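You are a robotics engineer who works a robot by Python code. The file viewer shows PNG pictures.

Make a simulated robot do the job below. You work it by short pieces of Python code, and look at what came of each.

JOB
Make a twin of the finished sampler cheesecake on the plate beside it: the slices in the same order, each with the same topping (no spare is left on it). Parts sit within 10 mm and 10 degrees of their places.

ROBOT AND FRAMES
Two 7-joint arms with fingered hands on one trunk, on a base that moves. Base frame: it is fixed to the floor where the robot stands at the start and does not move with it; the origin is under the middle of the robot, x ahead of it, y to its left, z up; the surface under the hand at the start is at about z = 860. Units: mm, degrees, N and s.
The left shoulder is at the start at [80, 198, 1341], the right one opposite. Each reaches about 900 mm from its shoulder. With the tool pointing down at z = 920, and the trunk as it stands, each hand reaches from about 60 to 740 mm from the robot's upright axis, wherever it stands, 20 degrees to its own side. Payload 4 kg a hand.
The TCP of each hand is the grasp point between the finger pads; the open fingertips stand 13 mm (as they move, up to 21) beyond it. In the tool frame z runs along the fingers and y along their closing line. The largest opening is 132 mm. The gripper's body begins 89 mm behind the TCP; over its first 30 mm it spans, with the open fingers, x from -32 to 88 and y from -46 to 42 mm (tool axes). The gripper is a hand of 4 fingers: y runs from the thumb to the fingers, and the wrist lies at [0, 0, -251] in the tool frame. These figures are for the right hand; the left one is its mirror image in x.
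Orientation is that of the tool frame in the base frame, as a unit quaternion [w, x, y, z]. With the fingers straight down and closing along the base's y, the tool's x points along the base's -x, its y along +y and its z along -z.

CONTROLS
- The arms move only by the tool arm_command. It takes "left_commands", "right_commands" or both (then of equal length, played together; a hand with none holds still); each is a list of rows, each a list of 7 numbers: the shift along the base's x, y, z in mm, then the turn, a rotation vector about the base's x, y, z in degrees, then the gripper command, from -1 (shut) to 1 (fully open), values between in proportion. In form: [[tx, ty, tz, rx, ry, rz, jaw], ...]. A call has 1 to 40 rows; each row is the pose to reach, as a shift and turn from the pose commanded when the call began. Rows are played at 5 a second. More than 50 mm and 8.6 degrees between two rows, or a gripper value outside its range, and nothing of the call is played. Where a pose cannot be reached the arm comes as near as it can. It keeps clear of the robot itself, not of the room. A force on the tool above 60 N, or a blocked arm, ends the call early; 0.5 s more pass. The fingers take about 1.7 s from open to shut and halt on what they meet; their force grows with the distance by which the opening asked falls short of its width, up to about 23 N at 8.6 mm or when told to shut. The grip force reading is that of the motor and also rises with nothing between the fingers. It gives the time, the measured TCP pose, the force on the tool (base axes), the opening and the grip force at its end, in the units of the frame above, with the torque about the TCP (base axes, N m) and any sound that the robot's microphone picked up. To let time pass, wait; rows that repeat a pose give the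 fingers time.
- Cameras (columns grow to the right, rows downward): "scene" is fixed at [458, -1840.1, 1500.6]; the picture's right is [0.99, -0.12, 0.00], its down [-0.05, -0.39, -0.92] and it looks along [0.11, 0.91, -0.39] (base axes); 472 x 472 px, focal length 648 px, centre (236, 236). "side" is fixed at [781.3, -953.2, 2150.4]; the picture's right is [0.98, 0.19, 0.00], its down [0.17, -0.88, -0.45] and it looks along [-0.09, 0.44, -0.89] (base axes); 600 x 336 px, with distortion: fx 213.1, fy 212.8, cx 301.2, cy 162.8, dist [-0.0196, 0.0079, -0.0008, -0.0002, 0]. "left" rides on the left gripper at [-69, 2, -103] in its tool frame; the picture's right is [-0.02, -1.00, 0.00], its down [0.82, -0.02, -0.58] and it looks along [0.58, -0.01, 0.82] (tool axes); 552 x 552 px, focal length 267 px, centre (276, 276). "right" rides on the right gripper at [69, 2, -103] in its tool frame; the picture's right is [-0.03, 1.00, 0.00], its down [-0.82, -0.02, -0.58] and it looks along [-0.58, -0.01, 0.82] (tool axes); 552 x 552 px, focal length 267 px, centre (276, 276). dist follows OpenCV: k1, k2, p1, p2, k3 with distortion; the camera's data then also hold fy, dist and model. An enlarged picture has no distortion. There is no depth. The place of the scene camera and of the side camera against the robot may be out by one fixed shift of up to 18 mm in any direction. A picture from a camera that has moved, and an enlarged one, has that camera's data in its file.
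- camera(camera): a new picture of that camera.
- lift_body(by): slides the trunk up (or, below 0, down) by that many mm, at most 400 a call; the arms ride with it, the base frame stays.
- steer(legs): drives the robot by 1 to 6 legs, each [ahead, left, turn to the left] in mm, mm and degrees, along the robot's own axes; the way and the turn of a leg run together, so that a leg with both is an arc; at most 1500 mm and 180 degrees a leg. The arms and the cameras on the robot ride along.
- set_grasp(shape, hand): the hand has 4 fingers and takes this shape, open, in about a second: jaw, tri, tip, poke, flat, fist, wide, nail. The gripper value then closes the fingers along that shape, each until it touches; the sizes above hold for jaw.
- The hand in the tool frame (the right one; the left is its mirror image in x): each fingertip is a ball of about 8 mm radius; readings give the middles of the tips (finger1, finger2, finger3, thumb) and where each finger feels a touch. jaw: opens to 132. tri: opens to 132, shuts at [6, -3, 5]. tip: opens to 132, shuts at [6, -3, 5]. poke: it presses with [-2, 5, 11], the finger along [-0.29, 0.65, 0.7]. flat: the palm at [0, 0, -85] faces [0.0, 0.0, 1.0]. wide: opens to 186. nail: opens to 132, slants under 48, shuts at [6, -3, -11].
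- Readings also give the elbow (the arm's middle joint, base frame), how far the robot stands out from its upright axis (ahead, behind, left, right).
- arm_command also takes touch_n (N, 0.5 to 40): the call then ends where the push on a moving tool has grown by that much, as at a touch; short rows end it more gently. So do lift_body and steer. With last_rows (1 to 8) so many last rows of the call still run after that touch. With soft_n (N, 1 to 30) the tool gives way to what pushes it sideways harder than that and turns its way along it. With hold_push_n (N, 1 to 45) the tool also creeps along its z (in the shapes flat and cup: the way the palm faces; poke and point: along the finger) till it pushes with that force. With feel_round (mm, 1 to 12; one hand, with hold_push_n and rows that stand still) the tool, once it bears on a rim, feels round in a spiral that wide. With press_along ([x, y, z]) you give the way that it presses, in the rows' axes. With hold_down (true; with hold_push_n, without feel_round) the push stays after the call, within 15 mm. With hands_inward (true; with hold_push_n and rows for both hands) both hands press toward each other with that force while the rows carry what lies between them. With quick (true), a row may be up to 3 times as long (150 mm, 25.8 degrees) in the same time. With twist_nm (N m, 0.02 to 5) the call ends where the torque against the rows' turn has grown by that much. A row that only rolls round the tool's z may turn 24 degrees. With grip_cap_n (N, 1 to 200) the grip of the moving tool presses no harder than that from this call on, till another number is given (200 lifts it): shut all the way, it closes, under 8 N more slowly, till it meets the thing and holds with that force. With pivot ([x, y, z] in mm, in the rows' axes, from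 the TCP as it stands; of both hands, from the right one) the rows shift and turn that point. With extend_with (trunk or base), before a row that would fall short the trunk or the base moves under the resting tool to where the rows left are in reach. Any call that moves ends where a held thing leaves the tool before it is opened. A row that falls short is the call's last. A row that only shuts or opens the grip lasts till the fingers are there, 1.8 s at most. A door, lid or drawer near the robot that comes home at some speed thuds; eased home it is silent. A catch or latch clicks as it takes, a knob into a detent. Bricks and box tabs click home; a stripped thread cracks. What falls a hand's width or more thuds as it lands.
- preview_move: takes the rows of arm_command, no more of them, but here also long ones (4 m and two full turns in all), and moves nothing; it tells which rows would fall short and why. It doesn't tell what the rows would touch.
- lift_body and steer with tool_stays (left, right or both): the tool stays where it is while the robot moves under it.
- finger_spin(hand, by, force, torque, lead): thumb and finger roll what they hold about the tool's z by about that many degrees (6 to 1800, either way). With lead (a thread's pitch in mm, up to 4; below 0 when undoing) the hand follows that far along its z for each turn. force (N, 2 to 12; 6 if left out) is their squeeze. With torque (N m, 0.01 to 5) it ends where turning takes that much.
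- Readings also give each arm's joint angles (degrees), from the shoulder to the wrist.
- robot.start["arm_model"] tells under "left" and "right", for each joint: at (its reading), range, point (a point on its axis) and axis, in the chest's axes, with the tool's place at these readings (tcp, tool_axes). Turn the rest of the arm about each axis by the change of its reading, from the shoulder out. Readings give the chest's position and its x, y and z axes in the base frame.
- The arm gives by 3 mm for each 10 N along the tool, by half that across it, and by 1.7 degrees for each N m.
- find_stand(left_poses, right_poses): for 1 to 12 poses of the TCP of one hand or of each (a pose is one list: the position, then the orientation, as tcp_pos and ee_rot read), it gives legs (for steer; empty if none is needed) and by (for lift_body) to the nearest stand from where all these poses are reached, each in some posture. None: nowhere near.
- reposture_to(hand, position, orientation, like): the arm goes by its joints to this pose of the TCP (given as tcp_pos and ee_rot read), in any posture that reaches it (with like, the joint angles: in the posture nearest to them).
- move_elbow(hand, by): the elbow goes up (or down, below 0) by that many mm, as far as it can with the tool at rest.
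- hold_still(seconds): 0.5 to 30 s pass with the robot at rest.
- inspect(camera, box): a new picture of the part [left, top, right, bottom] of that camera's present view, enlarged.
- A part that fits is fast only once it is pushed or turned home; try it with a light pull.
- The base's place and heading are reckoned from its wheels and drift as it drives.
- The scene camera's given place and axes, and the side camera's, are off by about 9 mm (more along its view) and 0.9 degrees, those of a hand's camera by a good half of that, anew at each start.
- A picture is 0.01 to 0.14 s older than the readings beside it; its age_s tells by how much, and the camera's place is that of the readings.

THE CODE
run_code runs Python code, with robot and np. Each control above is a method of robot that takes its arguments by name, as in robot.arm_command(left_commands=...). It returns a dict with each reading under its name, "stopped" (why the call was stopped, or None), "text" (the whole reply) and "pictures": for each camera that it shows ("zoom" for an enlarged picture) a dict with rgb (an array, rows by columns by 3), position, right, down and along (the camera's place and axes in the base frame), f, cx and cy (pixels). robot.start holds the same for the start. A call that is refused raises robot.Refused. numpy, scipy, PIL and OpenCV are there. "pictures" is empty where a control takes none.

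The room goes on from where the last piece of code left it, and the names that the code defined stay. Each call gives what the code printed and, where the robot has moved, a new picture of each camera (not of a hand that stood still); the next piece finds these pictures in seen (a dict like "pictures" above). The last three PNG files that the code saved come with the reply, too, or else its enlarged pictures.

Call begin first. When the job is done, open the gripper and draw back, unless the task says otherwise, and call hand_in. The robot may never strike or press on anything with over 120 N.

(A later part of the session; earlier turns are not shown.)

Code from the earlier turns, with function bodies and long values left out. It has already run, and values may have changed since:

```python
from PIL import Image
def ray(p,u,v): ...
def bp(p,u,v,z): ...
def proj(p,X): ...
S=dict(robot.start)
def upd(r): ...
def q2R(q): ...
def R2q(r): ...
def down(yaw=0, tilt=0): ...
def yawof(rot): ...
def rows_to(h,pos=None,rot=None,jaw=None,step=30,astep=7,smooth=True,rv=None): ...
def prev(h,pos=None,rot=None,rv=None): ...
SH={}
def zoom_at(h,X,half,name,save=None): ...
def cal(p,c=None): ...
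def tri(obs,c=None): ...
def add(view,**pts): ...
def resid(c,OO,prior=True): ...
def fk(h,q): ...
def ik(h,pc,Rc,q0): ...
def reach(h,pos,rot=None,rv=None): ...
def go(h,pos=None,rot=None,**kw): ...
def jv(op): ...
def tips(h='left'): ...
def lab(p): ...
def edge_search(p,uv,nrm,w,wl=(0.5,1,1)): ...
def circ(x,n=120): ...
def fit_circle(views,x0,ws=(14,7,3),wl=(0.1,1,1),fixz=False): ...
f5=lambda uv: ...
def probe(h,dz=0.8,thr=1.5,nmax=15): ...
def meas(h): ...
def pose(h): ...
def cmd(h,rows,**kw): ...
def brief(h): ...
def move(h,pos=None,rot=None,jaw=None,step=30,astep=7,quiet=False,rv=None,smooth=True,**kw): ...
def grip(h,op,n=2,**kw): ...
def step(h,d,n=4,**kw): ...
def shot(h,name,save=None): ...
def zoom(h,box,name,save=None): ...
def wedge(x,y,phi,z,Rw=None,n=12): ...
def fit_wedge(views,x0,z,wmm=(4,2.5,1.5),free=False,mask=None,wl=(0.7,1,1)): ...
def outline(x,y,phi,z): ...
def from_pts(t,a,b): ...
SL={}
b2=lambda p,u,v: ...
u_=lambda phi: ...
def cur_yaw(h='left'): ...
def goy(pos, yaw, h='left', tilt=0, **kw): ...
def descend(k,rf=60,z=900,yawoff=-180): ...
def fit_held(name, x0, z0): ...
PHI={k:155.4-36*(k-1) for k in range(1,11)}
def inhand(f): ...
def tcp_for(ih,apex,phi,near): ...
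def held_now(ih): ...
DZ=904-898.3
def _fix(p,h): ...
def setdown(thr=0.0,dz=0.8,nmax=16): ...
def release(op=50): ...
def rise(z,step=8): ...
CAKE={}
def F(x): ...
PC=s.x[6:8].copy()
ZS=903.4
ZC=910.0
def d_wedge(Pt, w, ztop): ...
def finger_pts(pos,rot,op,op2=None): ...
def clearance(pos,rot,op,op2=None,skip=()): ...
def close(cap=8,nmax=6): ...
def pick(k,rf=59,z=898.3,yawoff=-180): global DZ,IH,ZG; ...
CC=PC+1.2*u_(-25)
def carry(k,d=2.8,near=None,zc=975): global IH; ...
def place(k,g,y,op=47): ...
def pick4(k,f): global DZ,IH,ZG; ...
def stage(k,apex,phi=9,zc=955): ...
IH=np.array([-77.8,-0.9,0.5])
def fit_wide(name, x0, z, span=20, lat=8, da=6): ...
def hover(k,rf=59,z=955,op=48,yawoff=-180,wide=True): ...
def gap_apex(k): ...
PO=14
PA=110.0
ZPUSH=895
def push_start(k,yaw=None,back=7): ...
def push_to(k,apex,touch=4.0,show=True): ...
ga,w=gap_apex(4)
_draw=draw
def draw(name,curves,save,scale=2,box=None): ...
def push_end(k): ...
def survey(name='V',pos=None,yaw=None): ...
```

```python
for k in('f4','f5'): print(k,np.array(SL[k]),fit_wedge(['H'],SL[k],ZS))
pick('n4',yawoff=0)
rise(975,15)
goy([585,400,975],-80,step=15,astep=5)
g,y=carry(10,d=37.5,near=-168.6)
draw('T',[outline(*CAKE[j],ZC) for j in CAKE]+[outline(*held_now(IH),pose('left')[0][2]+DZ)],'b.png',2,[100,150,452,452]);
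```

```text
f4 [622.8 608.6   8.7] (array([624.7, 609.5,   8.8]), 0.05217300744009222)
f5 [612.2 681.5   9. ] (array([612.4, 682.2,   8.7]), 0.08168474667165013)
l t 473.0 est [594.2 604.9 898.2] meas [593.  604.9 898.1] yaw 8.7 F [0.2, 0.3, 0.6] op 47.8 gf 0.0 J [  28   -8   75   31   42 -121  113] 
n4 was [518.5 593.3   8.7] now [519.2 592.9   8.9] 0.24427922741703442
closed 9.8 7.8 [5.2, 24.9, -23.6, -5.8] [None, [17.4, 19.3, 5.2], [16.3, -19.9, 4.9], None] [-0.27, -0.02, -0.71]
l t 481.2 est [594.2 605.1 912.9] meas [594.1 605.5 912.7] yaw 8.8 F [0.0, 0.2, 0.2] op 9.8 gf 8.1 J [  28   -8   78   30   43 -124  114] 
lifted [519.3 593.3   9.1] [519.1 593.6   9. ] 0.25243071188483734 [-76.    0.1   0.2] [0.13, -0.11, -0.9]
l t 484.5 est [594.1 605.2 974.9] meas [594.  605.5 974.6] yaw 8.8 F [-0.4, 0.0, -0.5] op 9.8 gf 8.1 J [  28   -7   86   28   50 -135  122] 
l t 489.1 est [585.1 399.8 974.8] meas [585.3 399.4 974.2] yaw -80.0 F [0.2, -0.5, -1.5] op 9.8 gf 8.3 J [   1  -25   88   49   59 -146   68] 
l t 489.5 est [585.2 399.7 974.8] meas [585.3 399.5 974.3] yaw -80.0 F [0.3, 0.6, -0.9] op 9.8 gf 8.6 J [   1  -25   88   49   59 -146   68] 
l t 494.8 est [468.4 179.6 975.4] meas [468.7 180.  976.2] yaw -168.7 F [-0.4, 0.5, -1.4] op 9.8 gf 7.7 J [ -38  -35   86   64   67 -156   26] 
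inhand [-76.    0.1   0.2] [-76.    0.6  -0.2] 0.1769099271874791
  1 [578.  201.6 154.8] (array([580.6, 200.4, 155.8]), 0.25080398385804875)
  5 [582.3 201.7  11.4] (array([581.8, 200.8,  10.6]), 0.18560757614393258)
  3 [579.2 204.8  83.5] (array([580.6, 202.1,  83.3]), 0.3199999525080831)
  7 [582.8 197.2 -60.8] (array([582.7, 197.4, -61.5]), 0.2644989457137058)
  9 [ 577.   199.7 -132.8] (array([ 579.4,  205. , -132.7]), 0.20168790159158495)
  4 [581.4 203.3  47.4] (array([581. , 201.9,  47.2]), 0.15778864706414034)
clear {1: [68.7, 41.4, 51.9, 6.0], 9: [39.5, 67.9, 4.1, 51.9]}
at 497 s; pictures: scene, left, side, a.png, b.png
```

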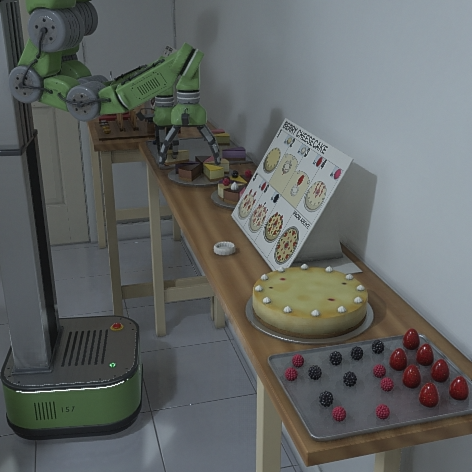

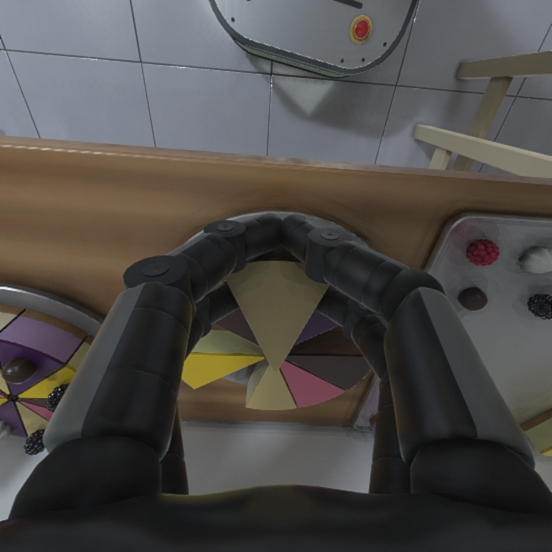

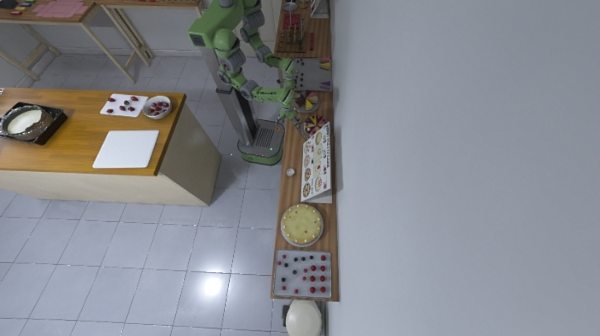

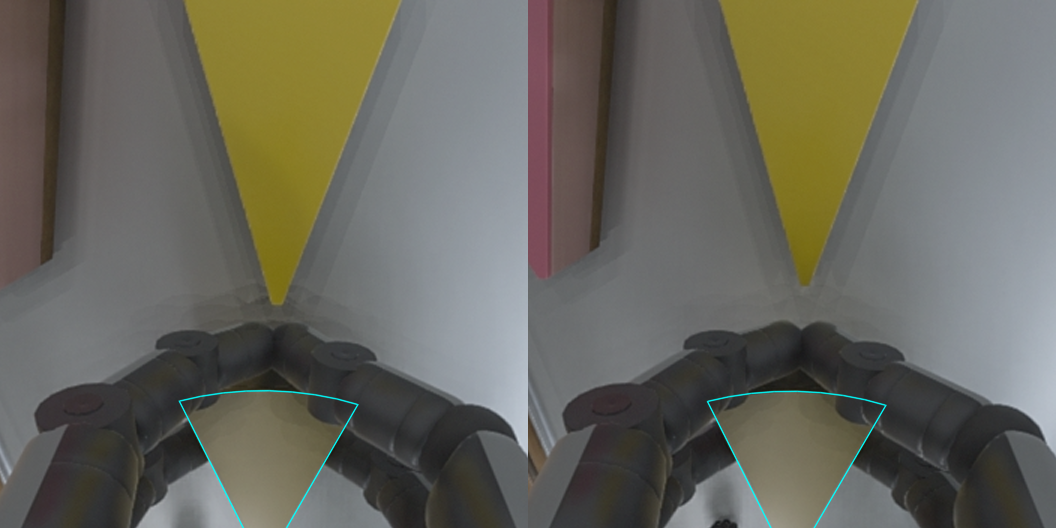

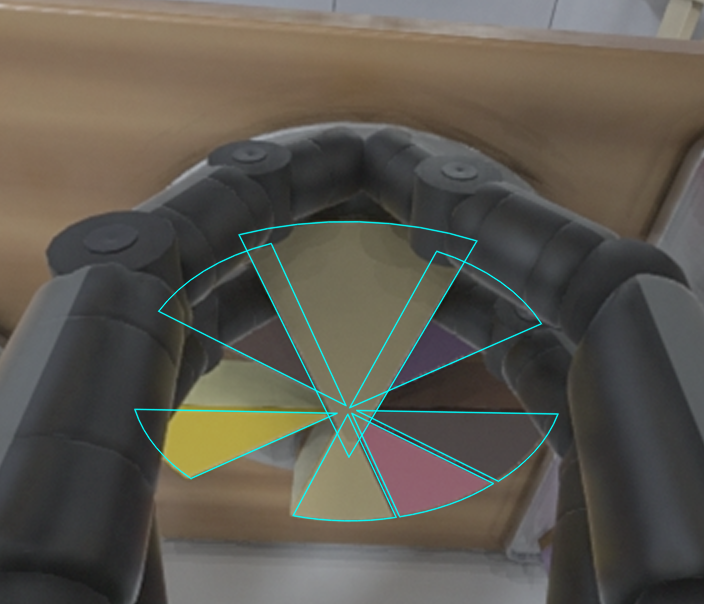

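```python
place(10,g,y,op=46)
ga,w=gap_apex(10); print(ga,w,(ga-CC)@u_(PHI[10]),(ga-CC)@u_(PHI[10]+90))
d=CAKE[10][:2]-CC; print(d@u_(PHI[10]),d@u_(PHI[10]+90)); assert abs(d@u_(PHI[10])-37.5)<4 and abs(d@u_(PHI[10]+90))<2.5
Image.open('a.png').save('c.png')
push_start(10)
push_to(10,CC+11*u_(PHI[10]))
zoom_at('right',[*PC,900],75,'o1','b.png');
```

```text
l t 502.2 est [468.  179.2 907.6] meas [467.3 178.6 908.7] yaw -168.5 F [-0.5, -0.4, -0.4] op 9.8 gf 7.8 J [ -38  -32   72   68   53 -139   12] 
906.7:-0.8  906.0:-0.5  905.4:-1.1  904.9:0.8  
jaw open 44.7 gf 0.0 [[-17.9, 29.7, 5.5], [18.4, 30.2, 5.3], [17.3, -30.0, 5.2], [-18.6, -30.8, 4.9]] {'left_touch': [None, [16.7, 19.5, 5.3], [16.9, -18.6, 5.1], None]}
released [ 541.3  195.  -168.3] 0.3644139307901484
l t 512.3 est [467.8 179.6 959.6] meas [467.4 178.8 958.8] yaw -168.5 F [-0.1, 0.9, 0.7] op 44.4 gf 0.1 J [ -38  -36   85   63   60 -148   19] 
10 [ 541.3  195.  -168.3] 0.3091525274547938
[580.  201.4] 36.45088759161706 -0.3590629275476523 0.20355800125211276
38.766214920705394 -1.2367420266586426
clear {10: [42.6, 42.6, 6.9, 6.9]}
l t 518.3 est [427.1 171.3 895.1] meas [428.1 171.2 895.5] yaw -168.3 F [-0.8, 0.3, 0.7] op 13.4 gf 0.0 J [ -44  -39   74   71   50 -134   15] 
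l t 522.3 est [460.7 178.  894.8] meas [460.  178.9 894.4] yaw -168.7 F [-0.6, -0.2, 0.6] op 13.3 gf 0.1 J [ -39  -34   73   67   50 -134   10] 
[-0.16, -0.25, -0.21] None
est [ 568.4  199.8 -168.6] fit [ 569.6  199.5 -168.6] 0.25975454592260405
at 523 s; pictures: scene, left, side, c.png, a.png, b.png
```

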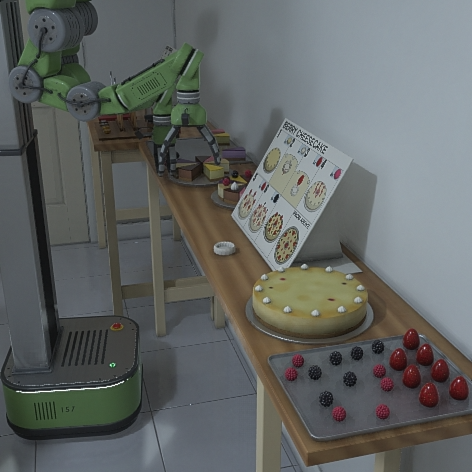

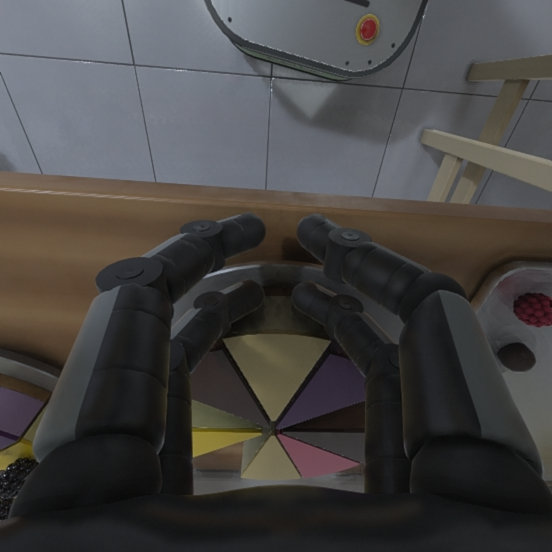

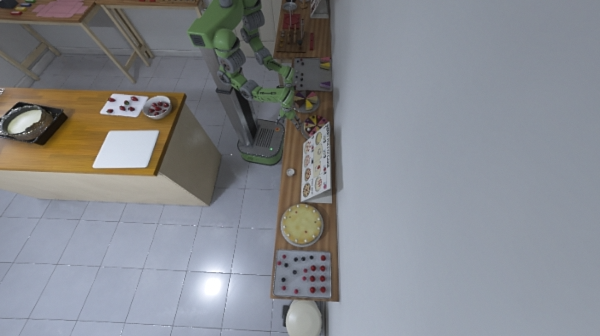

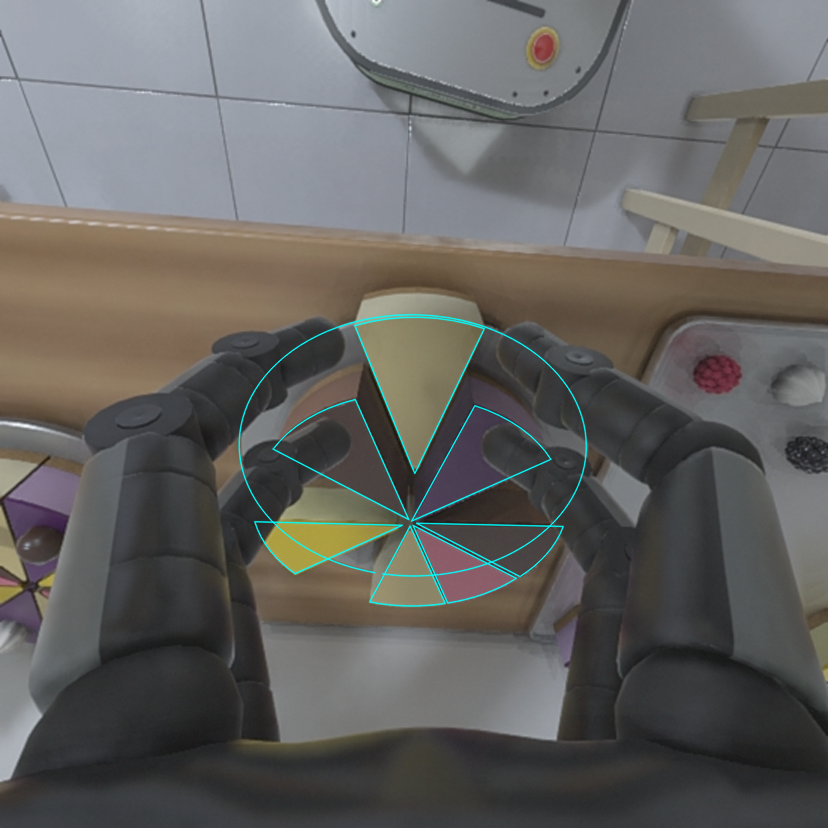

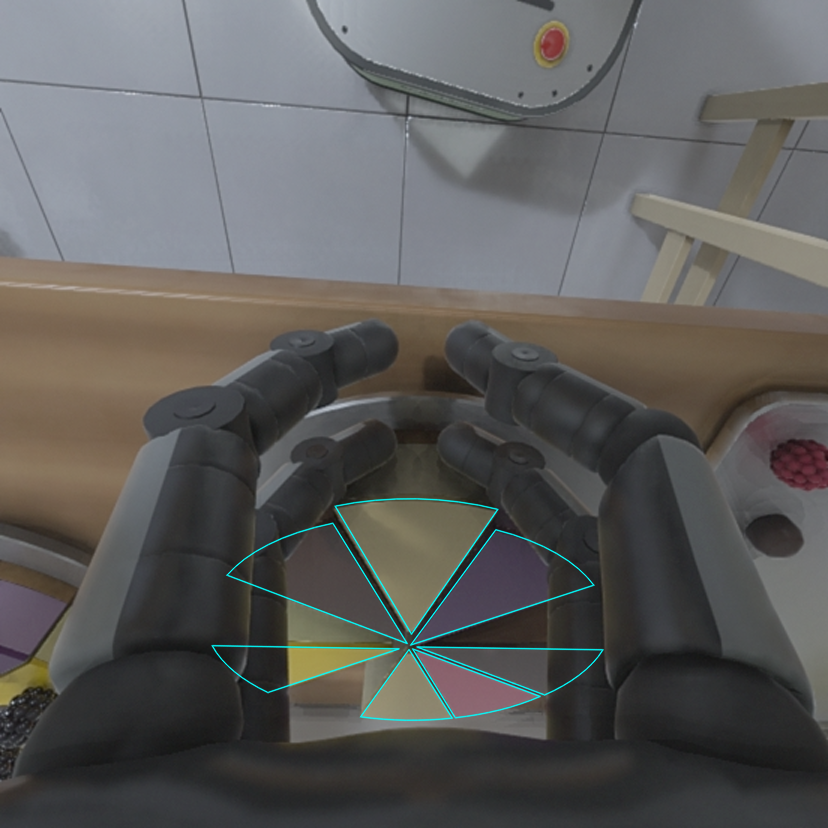

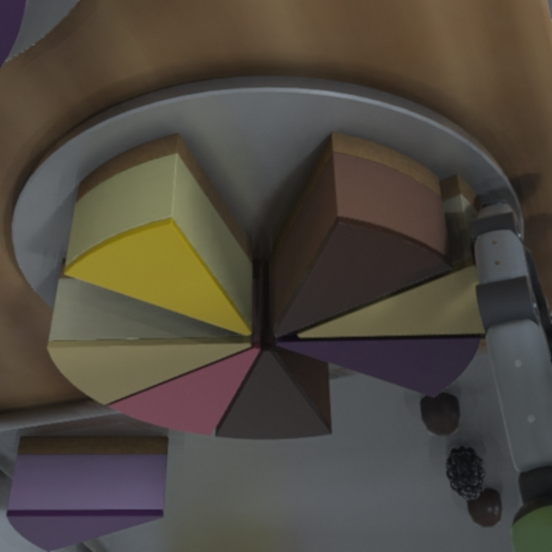

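```python
push_to(10,CC+3.0*u_(PHI[10]),show=False)
push_end(10)
survey()
Image.open('a.png').save('b.png')
goy([640,370,985],-171,jaw=jv(54))
f=hover('f1',rf=32,op=54)
```

```text
l t 524.3 est [468.6 179.2 894.9] meas [468.1 179.2 894.7] yaw -168.7 F [-0.9, 0.1, 0.5] op 13.3 gf 0.1 J [ -38  -32   72   66   50 -134    9] 
[-0.74, -0.33, 0.58] None
est [ 576.4  200.9 -168.6] fit [ 577.8  200.9 -168.6] 0.25800455932771316
l t 528.1 est [459.  177.5 964.6] meas [458.8 177.3 963.8] yaw -168.8 F [0.5, -0.1, -0.1] op 13.3 gf 0.0 J [ -39  -38   89   62   60 -148   20] 
l t 530.1 est [604.1 206.4 999.7] meas [604.2 206.6 998.9] yaw -168.8 F [-1.0, 0.8, -0.3] op 109.5 gf 0.0 J [ -24   -5   80   38   59 -147    5] 
1 [578.  201.6 154.8] [577.7 201.5 154.6] rad 1.7 lat 0.8 dphi -0.8 e 0.28
3 [579.2 204.8  83.5] [579.8 204.3  83.1] rad 2.8 lat 0.1 dphi -0.3 e 0.39
4 [581.4 203.3  47.4] [580.7 203.8  47.1] rad 2.5 lat 0.7 dphi -0.3 e 0.17
5 [582.3 201.7  11.4] [582.2 202.1  11.1] rad 2.7 lat 0.1 dphi -0.3 e 0.22
7 [582.8 197.2 -60.8] [583.1 197.4 -61.4] rad 5.3 lat 1.1 dphi -0.8 e 0.25
9 [ 577.   199.7 -132.8] [ 576.6  200.  -132.8] rad 3.1 lat -1.2 dphi -0.2 e 0.12
10 [ 576.4  200.9 -168.6] [ 577.6  200.9 -168.6] rad 2.1 lat 0.2 dphi -0.0 e 0.05
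l t 532.7 est [640.4 369.9 985. ] meas [641.3 369.5 985. ] yaw -170.9 F [0.6, -0.9, -1.0] op 53.5 gf 0.0 J [  -3   -6   75   44   60 -147  -18] 
l t 535.3 est [707.9 396.1 955.2] meas [708.7 395.6 955.6] yaw -171.1 F [0.8, 0.8, -0.2] op 53.6 gf 0.0 J [   0   15   54   39   51 -136  -30] 
f1 was [658.2 388.6   8.8] now [658.6 389.8   8.8] 0.1275118363647465
clear {'f1': [15.4, 15.4, 4.3, 4.3]} {}
at 535 s; pictures: scene, left, side, b.png, a.png
```

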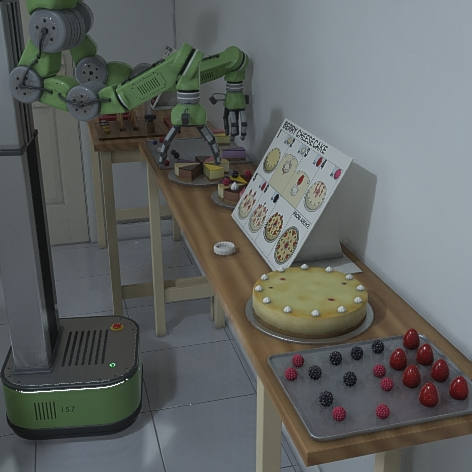

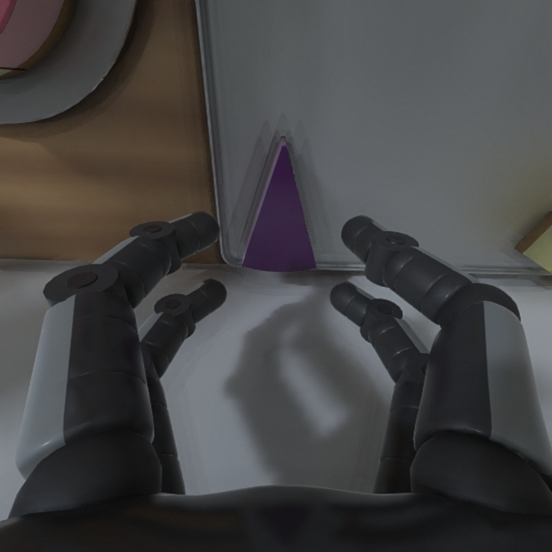

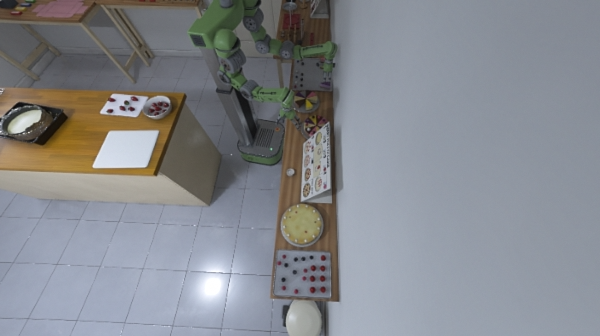

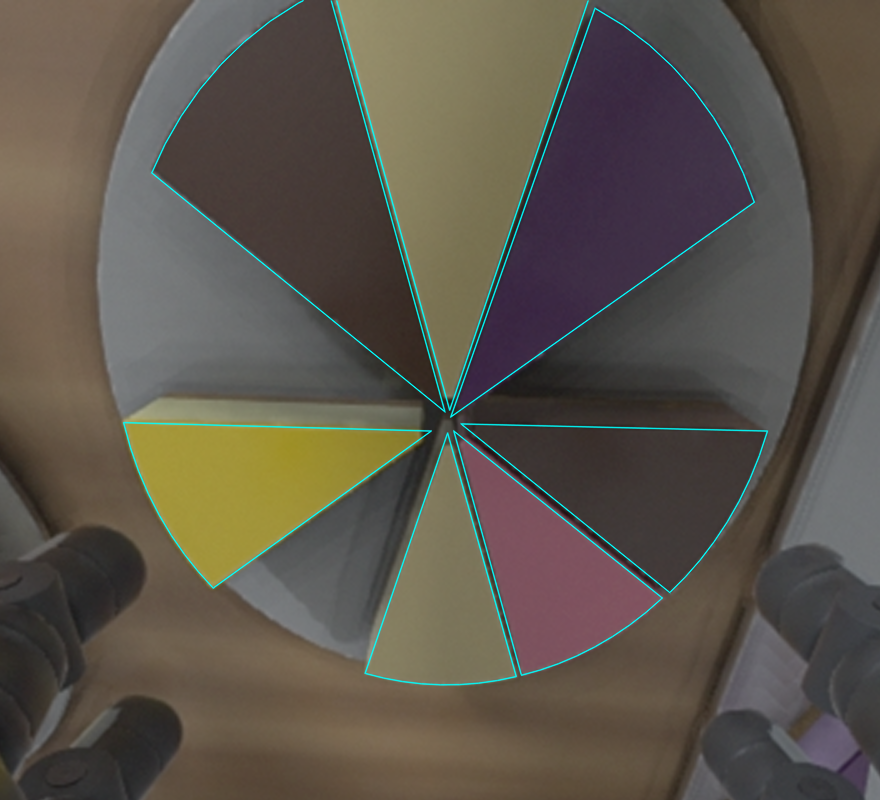

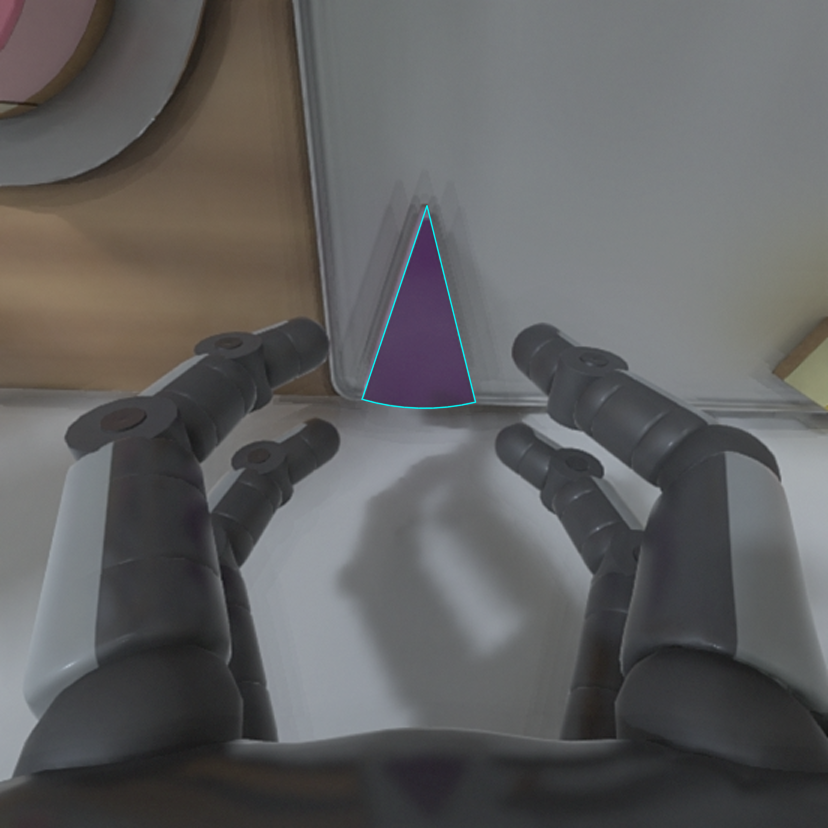

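```python
def shift4(k,dest,z=896):
    global IH,DZ,ZG
    f=descend(k,32,z); assert not S['stopped']
    assert close(9)
    ZG=pose('left')[0][2]; DZ=ZS-ZG
    t0=np.array(S['left_fingertips'])[:,1]
    shot('left','G'); f0,e=fit_wedge(['G'],SL[k],ZS); IH=inhand(f0)
    rise(ZG+4.5,1.5)
    r=upd(robot.hold_still(seconds=0.8)); t1=np.array(S['left_fingertips'])[:,1]; print(t0,t1,r['left_mean force'])
    if np.abs(t1-t0).sum()>8: raise RuntimeError('slipped')
    g,y=tcp_for(IH,dest,9,-171)
    goy([*g,ZG+4.5],y,step=6); print(np.array(S['left_fingertips'])[:,1])
    goy([*g,ZG+1.5],y,step=1.5,quiet=True)
    setdown(0.2,nmax=7)
    SL[k]=held_now(IH)
    release(54)
    rise(950,10)
    shot('left','H'); f,e=fit_wide('H',SL[k],ZS); print(np.array(SL[k]),f,e); SL[k]=list(f)
shift4('f1',[590,405])
f=hover('f1',z=950)
```

```text
l t 538.9 est [708.1 396.9 895.9] meas [708.5 395.7 895.8] yaw -171.2 F [0.0, -0.7, -0.2] op 53.6 gf 0.1 J [   0   15   44   41   44 -125  -38] 
f1 was [658.6 389.8   8.8] now [658.8 389.4   8.5] 0.12376492337621445
closed 25.8 9.1 [15.0, 28.0, -27.9, -16.0] [[-17.2, 10.0, 5.2], [20.4, 21.9, 4.9], [20.4, -23.1, 4.9], [-17.3, -10.4, 4.7]] [-0.01, 0.02, -0.04]
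l t 542.7 est [707.9 396.9 900.4] meas [707.1 397.5 900.3] yaw -171.1 F [-1.0, 0.0, -0.7] op 25.8 gf 9.0 J [   0   15   45   41   44 -126  -37] 
[ 15.   28.  -27.9 -16. ] [ 15.   28.  -27.9 -16. ] [0.03, 0.04, -0.88]
l t 546.7 est [638.4 412.4 900.6] meas [638.6 412.2 900.9] yaw -170.8 F [0.1, 0.2, -0.2] op 25.8 gf 9.0 J [   3   -5   59   52   50 -134  -34] 
[ 15.   28.  -27.9 -16. ]
897.0:-0.8  896.4:-0.9  895.8:-0.2  895.3:0.8  
jaw open 53.8 gf 0.0 [[-18.2, 35.5, 6.5], [17.7, 34.7, 5.5], [18.3, -33.4, 4.8], [-18.4, -35.4, 5.0]] {'left_touch': [[-16.6, 10.2, 4.9], [20.3, 22.9, 5.5], [19.6, -21.7, 4.3], [-16.4, -10.7, 4.9]]}
l t 557.6 est [638.1 413.5 949.8] meas [638.6 414.1 949.4] yaw -170.6 F [-0.7, -0.5, -0.6] op 53.8 gf 0.1 J [   3   -6   68   49   57 -144  -26] 
[589.5 405.8   9.1] [589.3 405.8   8.6] 0.09009047610003294
l t 559.1 est [666.  416.9 949.8] meas [667.5 416.1 949.3] yaw -171.5 F [0.7, -0.1, 0.5] op 48.0 gf 0.1 J [   3    2   62   45   55 -141  -30] 
f1 was [589.3 405.8   8.6] now [589.9 405.1   8.9] 0.10678893094705204
clear {'f1': [4.2, 4.2, 7.1, 7.1]} {}
at 559 s; pictures: scene, left, side, a.png
```

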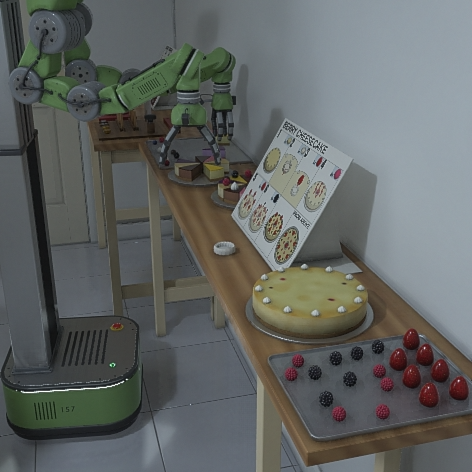

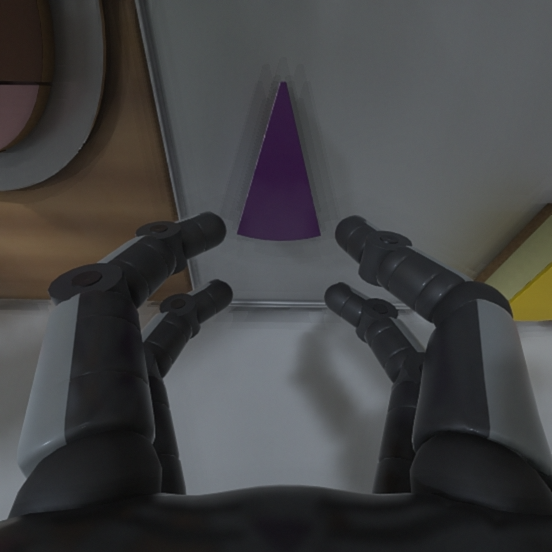

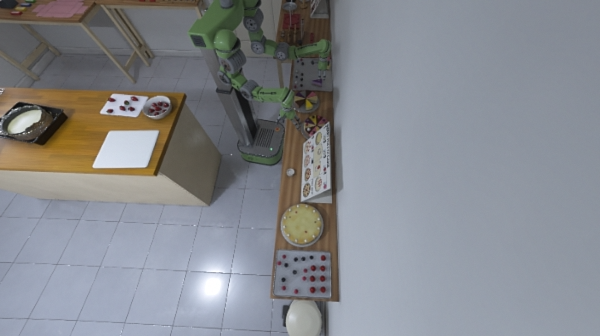

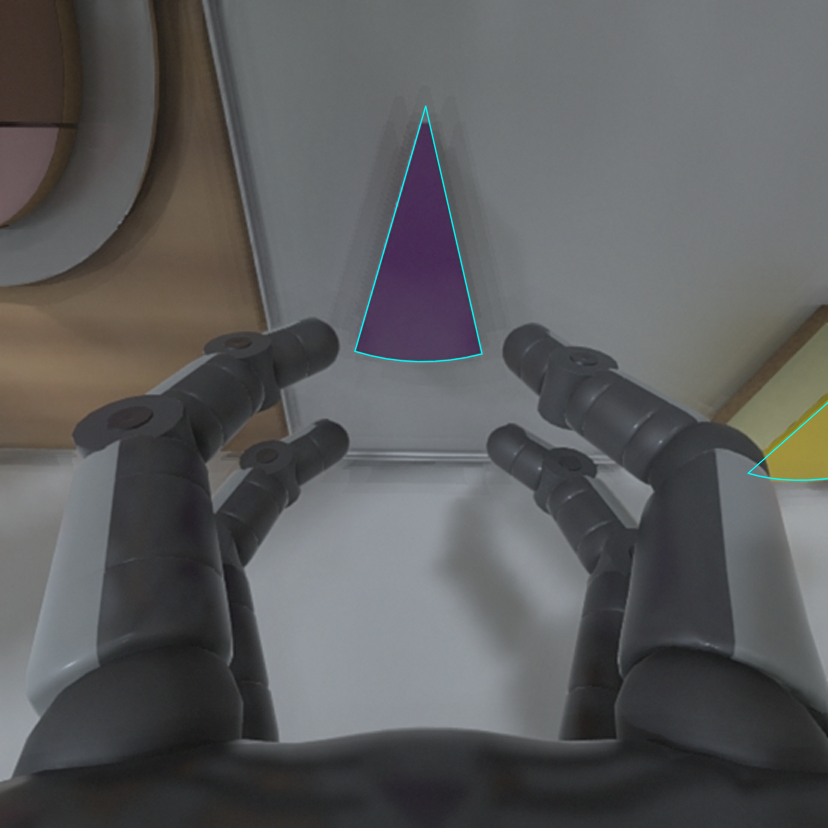

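```python
rise(975,15)
CAKE[7]=np.array([583.0,197.3,-61.2])
g=CAKE[7][:2]+117*u_(PHI[7])
goy([*g,975],-240.6,jaw=jv(PO))
push_start(7)
push_to(7,CC+3.0*u_(PHI[7])+0.6*u_(PHI[7]+90),show=False)
push_end(7)
survey()
```

```text
l t 560.1 est [665.8 417.3 974.9] meas [665.1 418.1 974.5] yaw -171.5 F [-0.5, 0.2, -0.7] op 48.0 gf 0.0 J [   3    2   68   42   58 -145  -26] 
l t 563.2 est [640.4  94.9 974.7] meas [640.2  93.7 973.9] yaw 119.4 F [0.3, 0.3, -0.4] op 13.5 gf 0.0 J [ -34   24   45   40   54 -140  -63] 
clear {7: [6.9, 6.9, 42.6, 42.6]}
l t 569.1 est [639.   95.2 894.9] meas [638.   96.3 894.5] yaw 118.8 F [-0.5, 0.2, -0.6] op 13.5 gf 0.0 J [ -34   24   33   43   43 -125  -73] 
l t 570.5 est [635.8 102.8 894.9] meas [636.5 101.7 894.5] yaw 119.3 F [0.9, -0.1, 0.7] op 13.5 gf 0.1 J [ -33   22   35   45   44 -126  -73] 
[0.45, -0.81, 0.66] None
est [581.9 198.6 -60.6] fit [582.6 198.3 -60.9] 0.2542055270177096
l t 574.4 est [641.   94.  965.3] meas [641.   94.4 965.9] yaw 119.3 F [-0.3, 1.3, -0.4] op 13.5 gf 0.0 J [ -34   24   42   42   53 -139  -64] 
l t 576.1 est [591.4 180.1 999.8] meas [590.5 180.9 999.4] yaw 119.3 F [-0.2, -0.5, -0.7] op 108.4 gf 0.1 J [ -28   -4   72   46   62 -150  -61] 
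1 [578.  201.6 154.8] [578.  201.5 154.7] rad 1.4 lat 0.6 dphi -0.7 e 0.24
3 [579.2 204.8  83.5] [579.7 204.5  82.3] rad 3.0 lat 0.2 dphi -1.1 e 0.15
4 [581.4 203.3  47.4] [580.5 203.4  47.2] rad 2.0 lat 0.6 dphi -0.2 e 0.08
5 [582.3 201.7  11.4] [581.5 201.9  11.3] rad 2.0 lat -0.0 dphi -0.1 e 0.07
7 [581.9 198.6 -60.6] [582. 199. -61.] rad 3.4 lat 0.8 dphi -0.4 e 0.14
9 [ 577.   199.7 -132.8] [ 576.7  200.5 -132.7] rad 2.7 lat -1.5 dphi -0.1 e 0.11
10 [ 576.4  200.9 -168.6] [ 576.6  200.7 -168.7] rad 3.1 lat 0.2 dphi -0.1 e 0.13
at 577 s; pictures: scene, left, side, a.png
```

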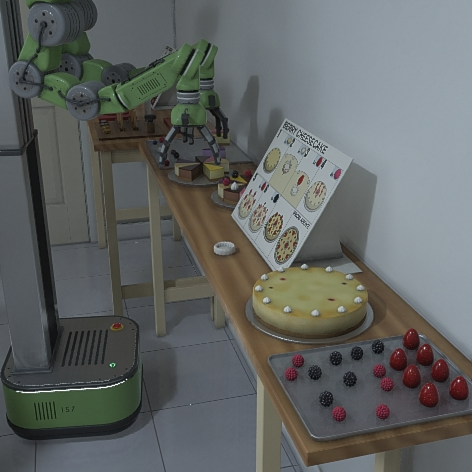

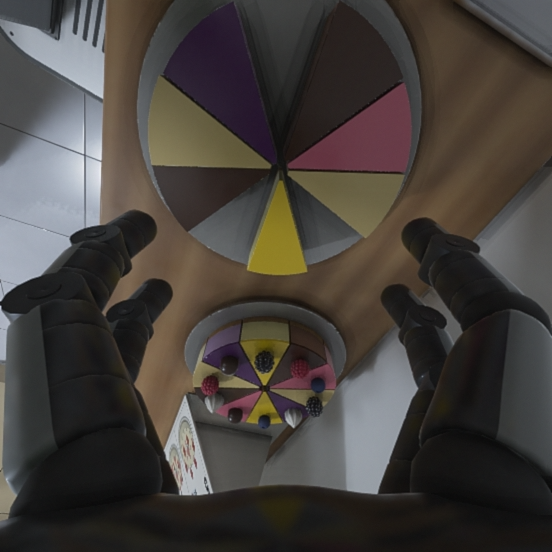

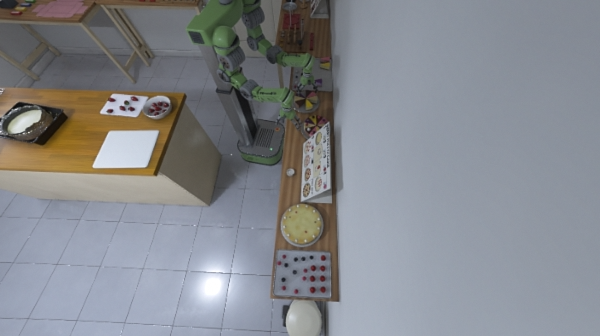

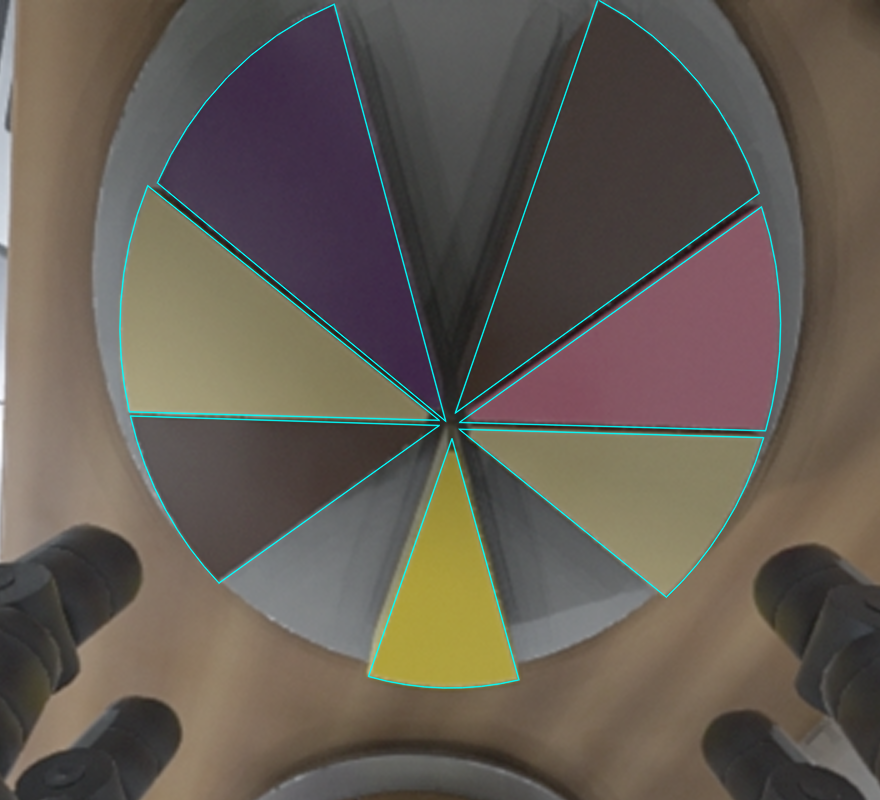

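```python
CAKE[7]=np.array([582.1,198.7,-61.0])
goy([650,400,985],-171,jaw=jv(48))
f=hover('f1',z=950)
pick('f1')
g,y=carry(6,d=37.5)
place(6,g,y,op=46)
ga,w=gap_apex(6); print(ga,w,(ga-CC)@u_(PHI[6]),(ga-CC)@u_(PHI[6]+90))
d=CAKE[6][:2]-CC; print(d@u_(PHI[6]),d@u_(PHI[6]+90))
g=CAKE[6][:2]+117*u_(PHI[6]); reach('left',[*g,895],down(PHI[6]-180))
```

```text
l t 579.9 est [650.  399.8 985. ] meas [650.1 399.4 984.9] yaw -171.0 F [0.2, 0.4, 0.1] op 47.9 gf 0.1 J [   1   -5   78   35   52 -137  -30] 
l t 582.0 est [665.9 417.  949.8] meas [665.6 416.8 949.2] yaw -171.1 F [0.4, 0.0, 0.3] op 47.9 gf 0.0 J [   3    0   68   36   47 -130  -37] 
f1 was [589.9 405.1   8.9] now [589.3 405.5   8.6] 0.13752818823383328
clear {'f1': [4.2, 4.2, 7.1, 7.1]} {}
l t 584.7 est [665.7 416.5 898.1] meas [666.3 415.3 897.6] yaw -171.4 F [0.0, 0.5, 0.1] op 47.9 gf 0.0 J [   3    1   60   37   42 -121  -43] 
f1 was [589.3 405.5   8.6] now [589.4 405.5   8.6] 0.2678181973829852
closed 22.3 7.8 [25.4, 4.7, -5.9, -24.3] [[-17.4, 20.3, 5.1], None, None, [-17.2, -20.1, 4.5]] [-0.23, 0.1, -0.15]
l t 589.5 est [665.6 416.4 912.7] meas [665.4 416.3 912.2] yaw -171.5 F [-0.6, 0.0, -1.2] op 22.3 gf 8.5 J [   3    0   62   37   43 -124  -41] 
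lifted [590.6 405.    8.2] [590.6 404.8   8.4] 0.06378728177421625 [ 75.9   0.3 179.9] [-0.09, -0.09, -1.0]
l t 592.1 est [665.9 416.4 974.9] meas [666.5 416.5 974.8] yaw -171.5 F [0.5, -0.8, -0.2] op 22.3 gf 7.9 J [   3    0   73   33   50 -134  -35] 
l t 597.2 est [683.1 155.  975.1] meas [683.6 155.6 975.4] yaw 155.5 F [-0.3, 0.2, -1.3] op 22.3 gf 8.0 J [ -26   22   54   25   44 -126  -44] 
inhand [ 75.9   0.3 179.9] [ 74.8   0.9 180.3] 0.3762154183110879
  1 [578.  201.6 154.8] (array([578. , 201.6, 154.8]), 0.0)
  5 [582.3 201.7  11.4] (array([582.4, 201.9,  11.4]), 0.13250169307717716)
  3 [579.2 204.8  83.5] (array([579.2, 204.8,  83.5]), 0.0)
  7 [582.1 198.7 -61. ] (array([582.6, 198.6, -61. ]), 0.11544424600963374)
  9 [ 577.   199.7 -132.8] (array([ 577. ,  199.7, -132.8]), 0.0)
  4 [581.4 203.3  47.4] (array([582.4, 202.4,  47.1]), 0.08515513946835111)
  10 [ 576.4  200.9 -168.6] (array([ 576.4,  200.9, -168.6]), 0.0)
clear {5: [51.0, 3.9, 67.0, 39.1], 7: [2.1, 52.6, 37.7, 67.9]}
l t 603.1 est [682.2 156.7 910.5] meas [682.2 156.7 910.5] yaw 155.1 F [0.5, -0.4, 0.6] op 21.6 gf 8.2 J [ -26   24   44   26   38 -115  -50] stopped in row 9 (left hand): the force on the tool changed by as much as was asked; the commanded pose now lies on the row's line, as far along as the tool got
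Traceback (most recent call last):
  File "code59", line 7, in <module>
    place(6,g,y,op=46)
    ~~~~~^^^^^^^^^^^^^
  File "code35", line 20, in place
    if S['stopped']: raise RuntimeError('touched')
                     ^^^^^^^^^^^^^^^^^^^^^^^^^^^^^
RuntimeError: touched
at 603 s; pictures: scene, left, side, a.png
```

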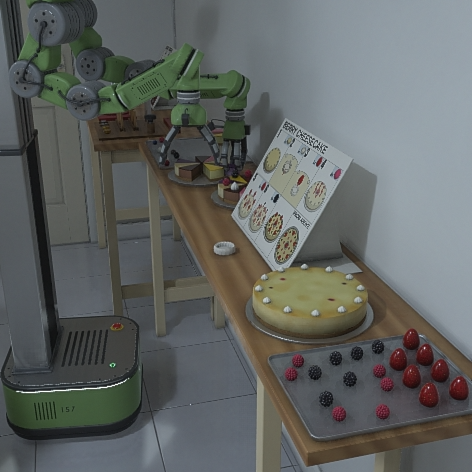

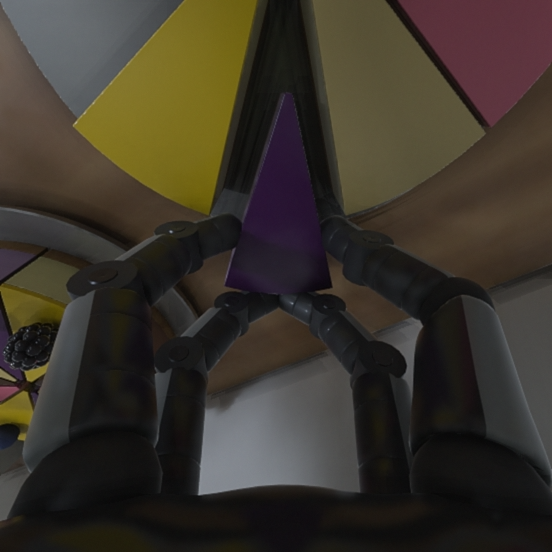

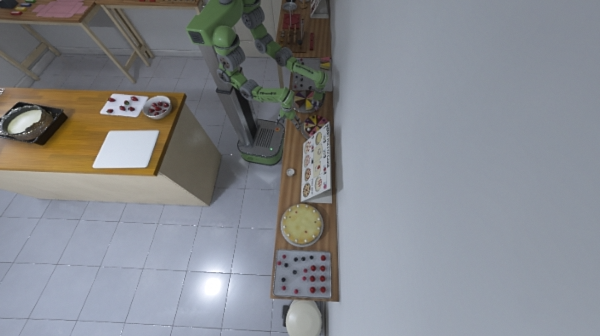

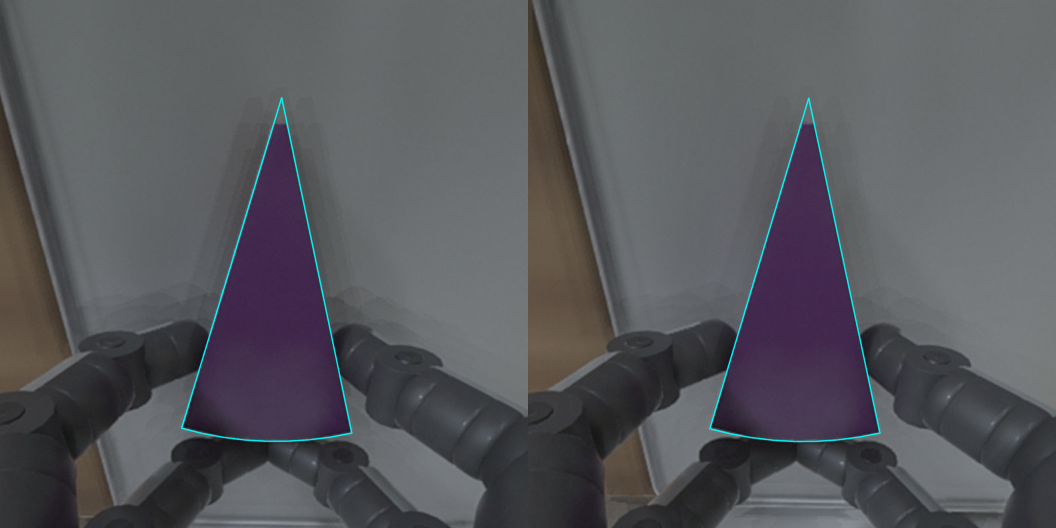

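```python
r=upd(robot.hold_still(seconds=1.0)); print(r['left_mean force'],r.get('left_touch'),r['left_fingertips'])
shot('left','T2')
for z in (910,912,914,916): print(z,fit_wedge(['T2'],held_now(IH),z))
for j in (5,7,4): print(j,CAKE[j],fit_wedge(['T2'],CAKE[j],ZC))
f,e=fit_wedge(['T2'],held_now(IH),910)
draw('T2',[outline(*CAKE[j],ZC) for j in CAKE]+[outline(*f,910)],'a.png',2.5,[100,0,452,352])
zoom_at('right',[660,165,895],35,'o1','b.png');
```

```text
[-0.35, -0.09, 0.68] [[-16.8, 19.0, 3.9], None, None, [-16.7, -18.6, 4.6]] [[-18.9, 23.9, 3.1], [18.2, 4.7, 4.5], [18.7, -5.9, 4.4], [-18.7, -24.3, 5.1]]
910 (array([617.3, 187.7, -25.5]), 0.2441008435530573)
912 (array([616.3, 188. , -25.5]), 0.17126229910846458)
914 (array([614.9, 188.1, -25.1]), 0.3755707010644782)
916 (array([613.4, 188.4, -25.4]), 0.4123937813538753)
5 [582.3 201.7  11.4] (array([583. , 202.6,  11.7]), 0.32101920973613685)
7 [582.1 198.7 -61. ] (array([582.9, 198.9, -61.4]), 0.2512685686695978)
4 [581.4 203.3  47.4] (array([583. , 203.8,  47. ]), 0.03880162663291276)
at 604 s; pictures: scene, side, a.png, b.png
```

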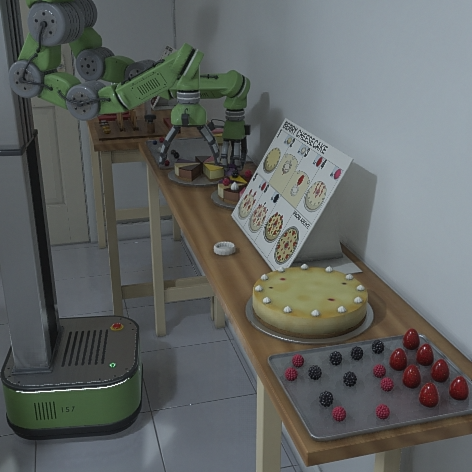

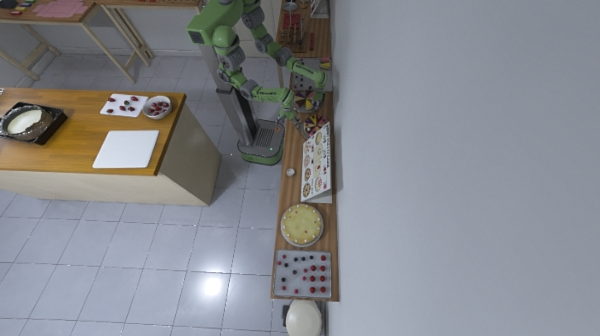

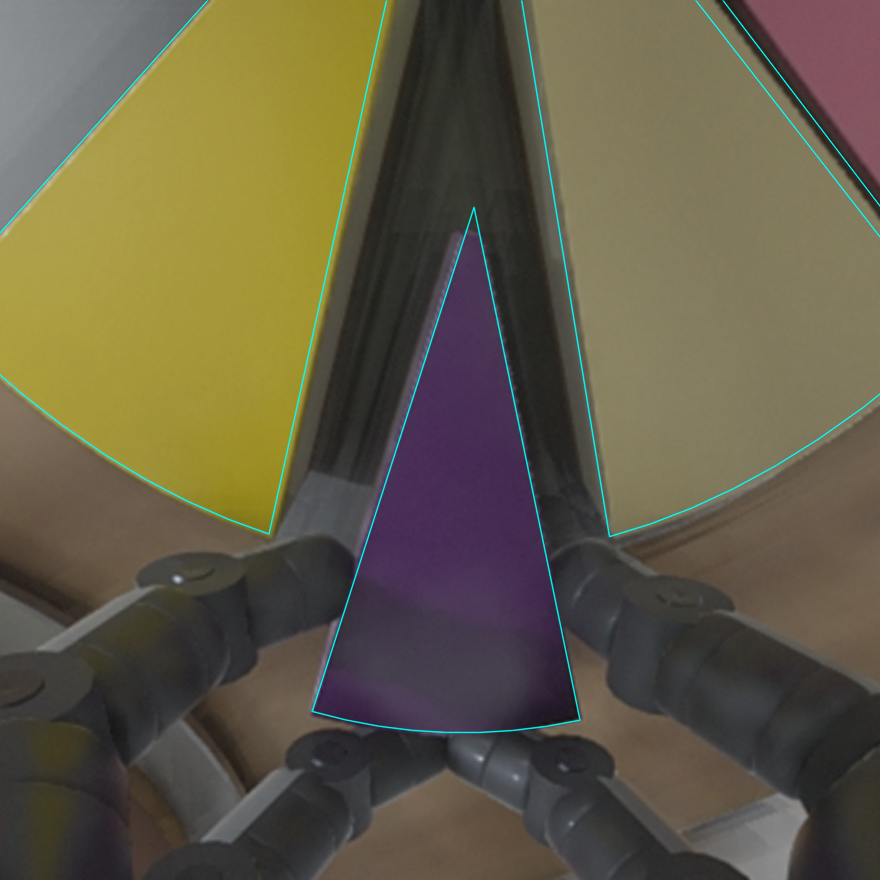

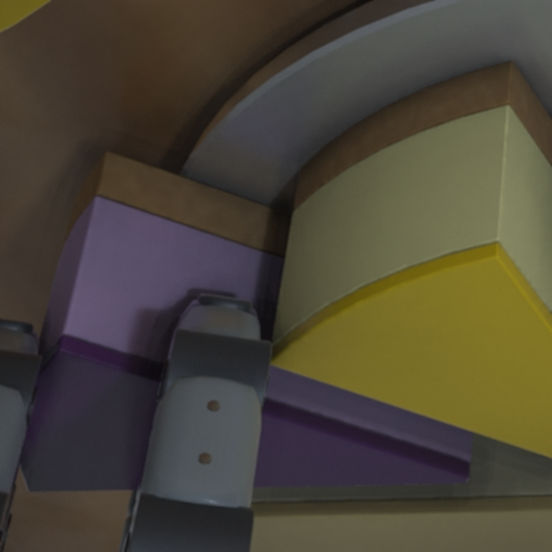

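```python
r=grip('left',0,n=4,grip_cap_n=3); print(S['left_finger_force'],r['left_mean force'])
r=step('left',[0,0,-0.7],5); print(r['left_mean force'])
release(46)
shot('left','T3'); f,e=fit_wide('T3',f,ZC,span=8); print(f,e)
draw('T3',[outline(*CAKE[j],ZC) for j in CAKE]+[outline(*f,ZC)],'a.png',2.5,[100,0,452,352])
rise(960,8)
shot('left','T4'); CAKE[6],e=fit_wedge(['T3','T4'],f,ZC); print(CAKE[6],e)
d=CAKE[6][:2]-CC; print(d@u_(PHI[6]),d@u_(PHI[6]+90))
ga,w=gap_apex(6); print(ga,w,(ga-CC)@u_(PHI[6]),(ga-CC)@u_(PHI[6]+90))
g=CAKE[6][:2]+117*u_(PHI[6]); reach('left',[*g,895],down(PHI[6]-180))
zoom_at('right',[660,165,895],35,'o1','b.png');
```

```text
3.3 [0.25, 0.09, 0.55]
[0.79, -0.32, 1.55]
jaw open 45.8 gf 0.0 [[-18.1, 31.1, 5.3], [18.1, 31.4, 4.6], [18.1, -30.7, 4.7], [-18.9, -31.3, 4.8]] {'left_touch': [[-17.3, 18.4, 5.4], None, None, [-17.3, -17.8, 5.4]]}
[615.5 187.6 -25.2] 0.18805918832411078
l t 611.9 est [682.  156.6 959.6] meas [681.8 156.4 958.8] yaw 155.2 F [1.2, 0.4, -0.1] op 45.8 gf 0.1 J [ -26   22   52   25   43 -124  -46] 
[614.6 187.5 -24.8] 0.191046668131128
37.66465703663725 1.8820263465072742
[578.4 202.2] 36.3646145080526 -1.3915306860902357 0.13352106084598764
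[721.  138.8 895. ] every row is in reach
at 612 s; pictures: scene, left, side, a.png, b.png
```

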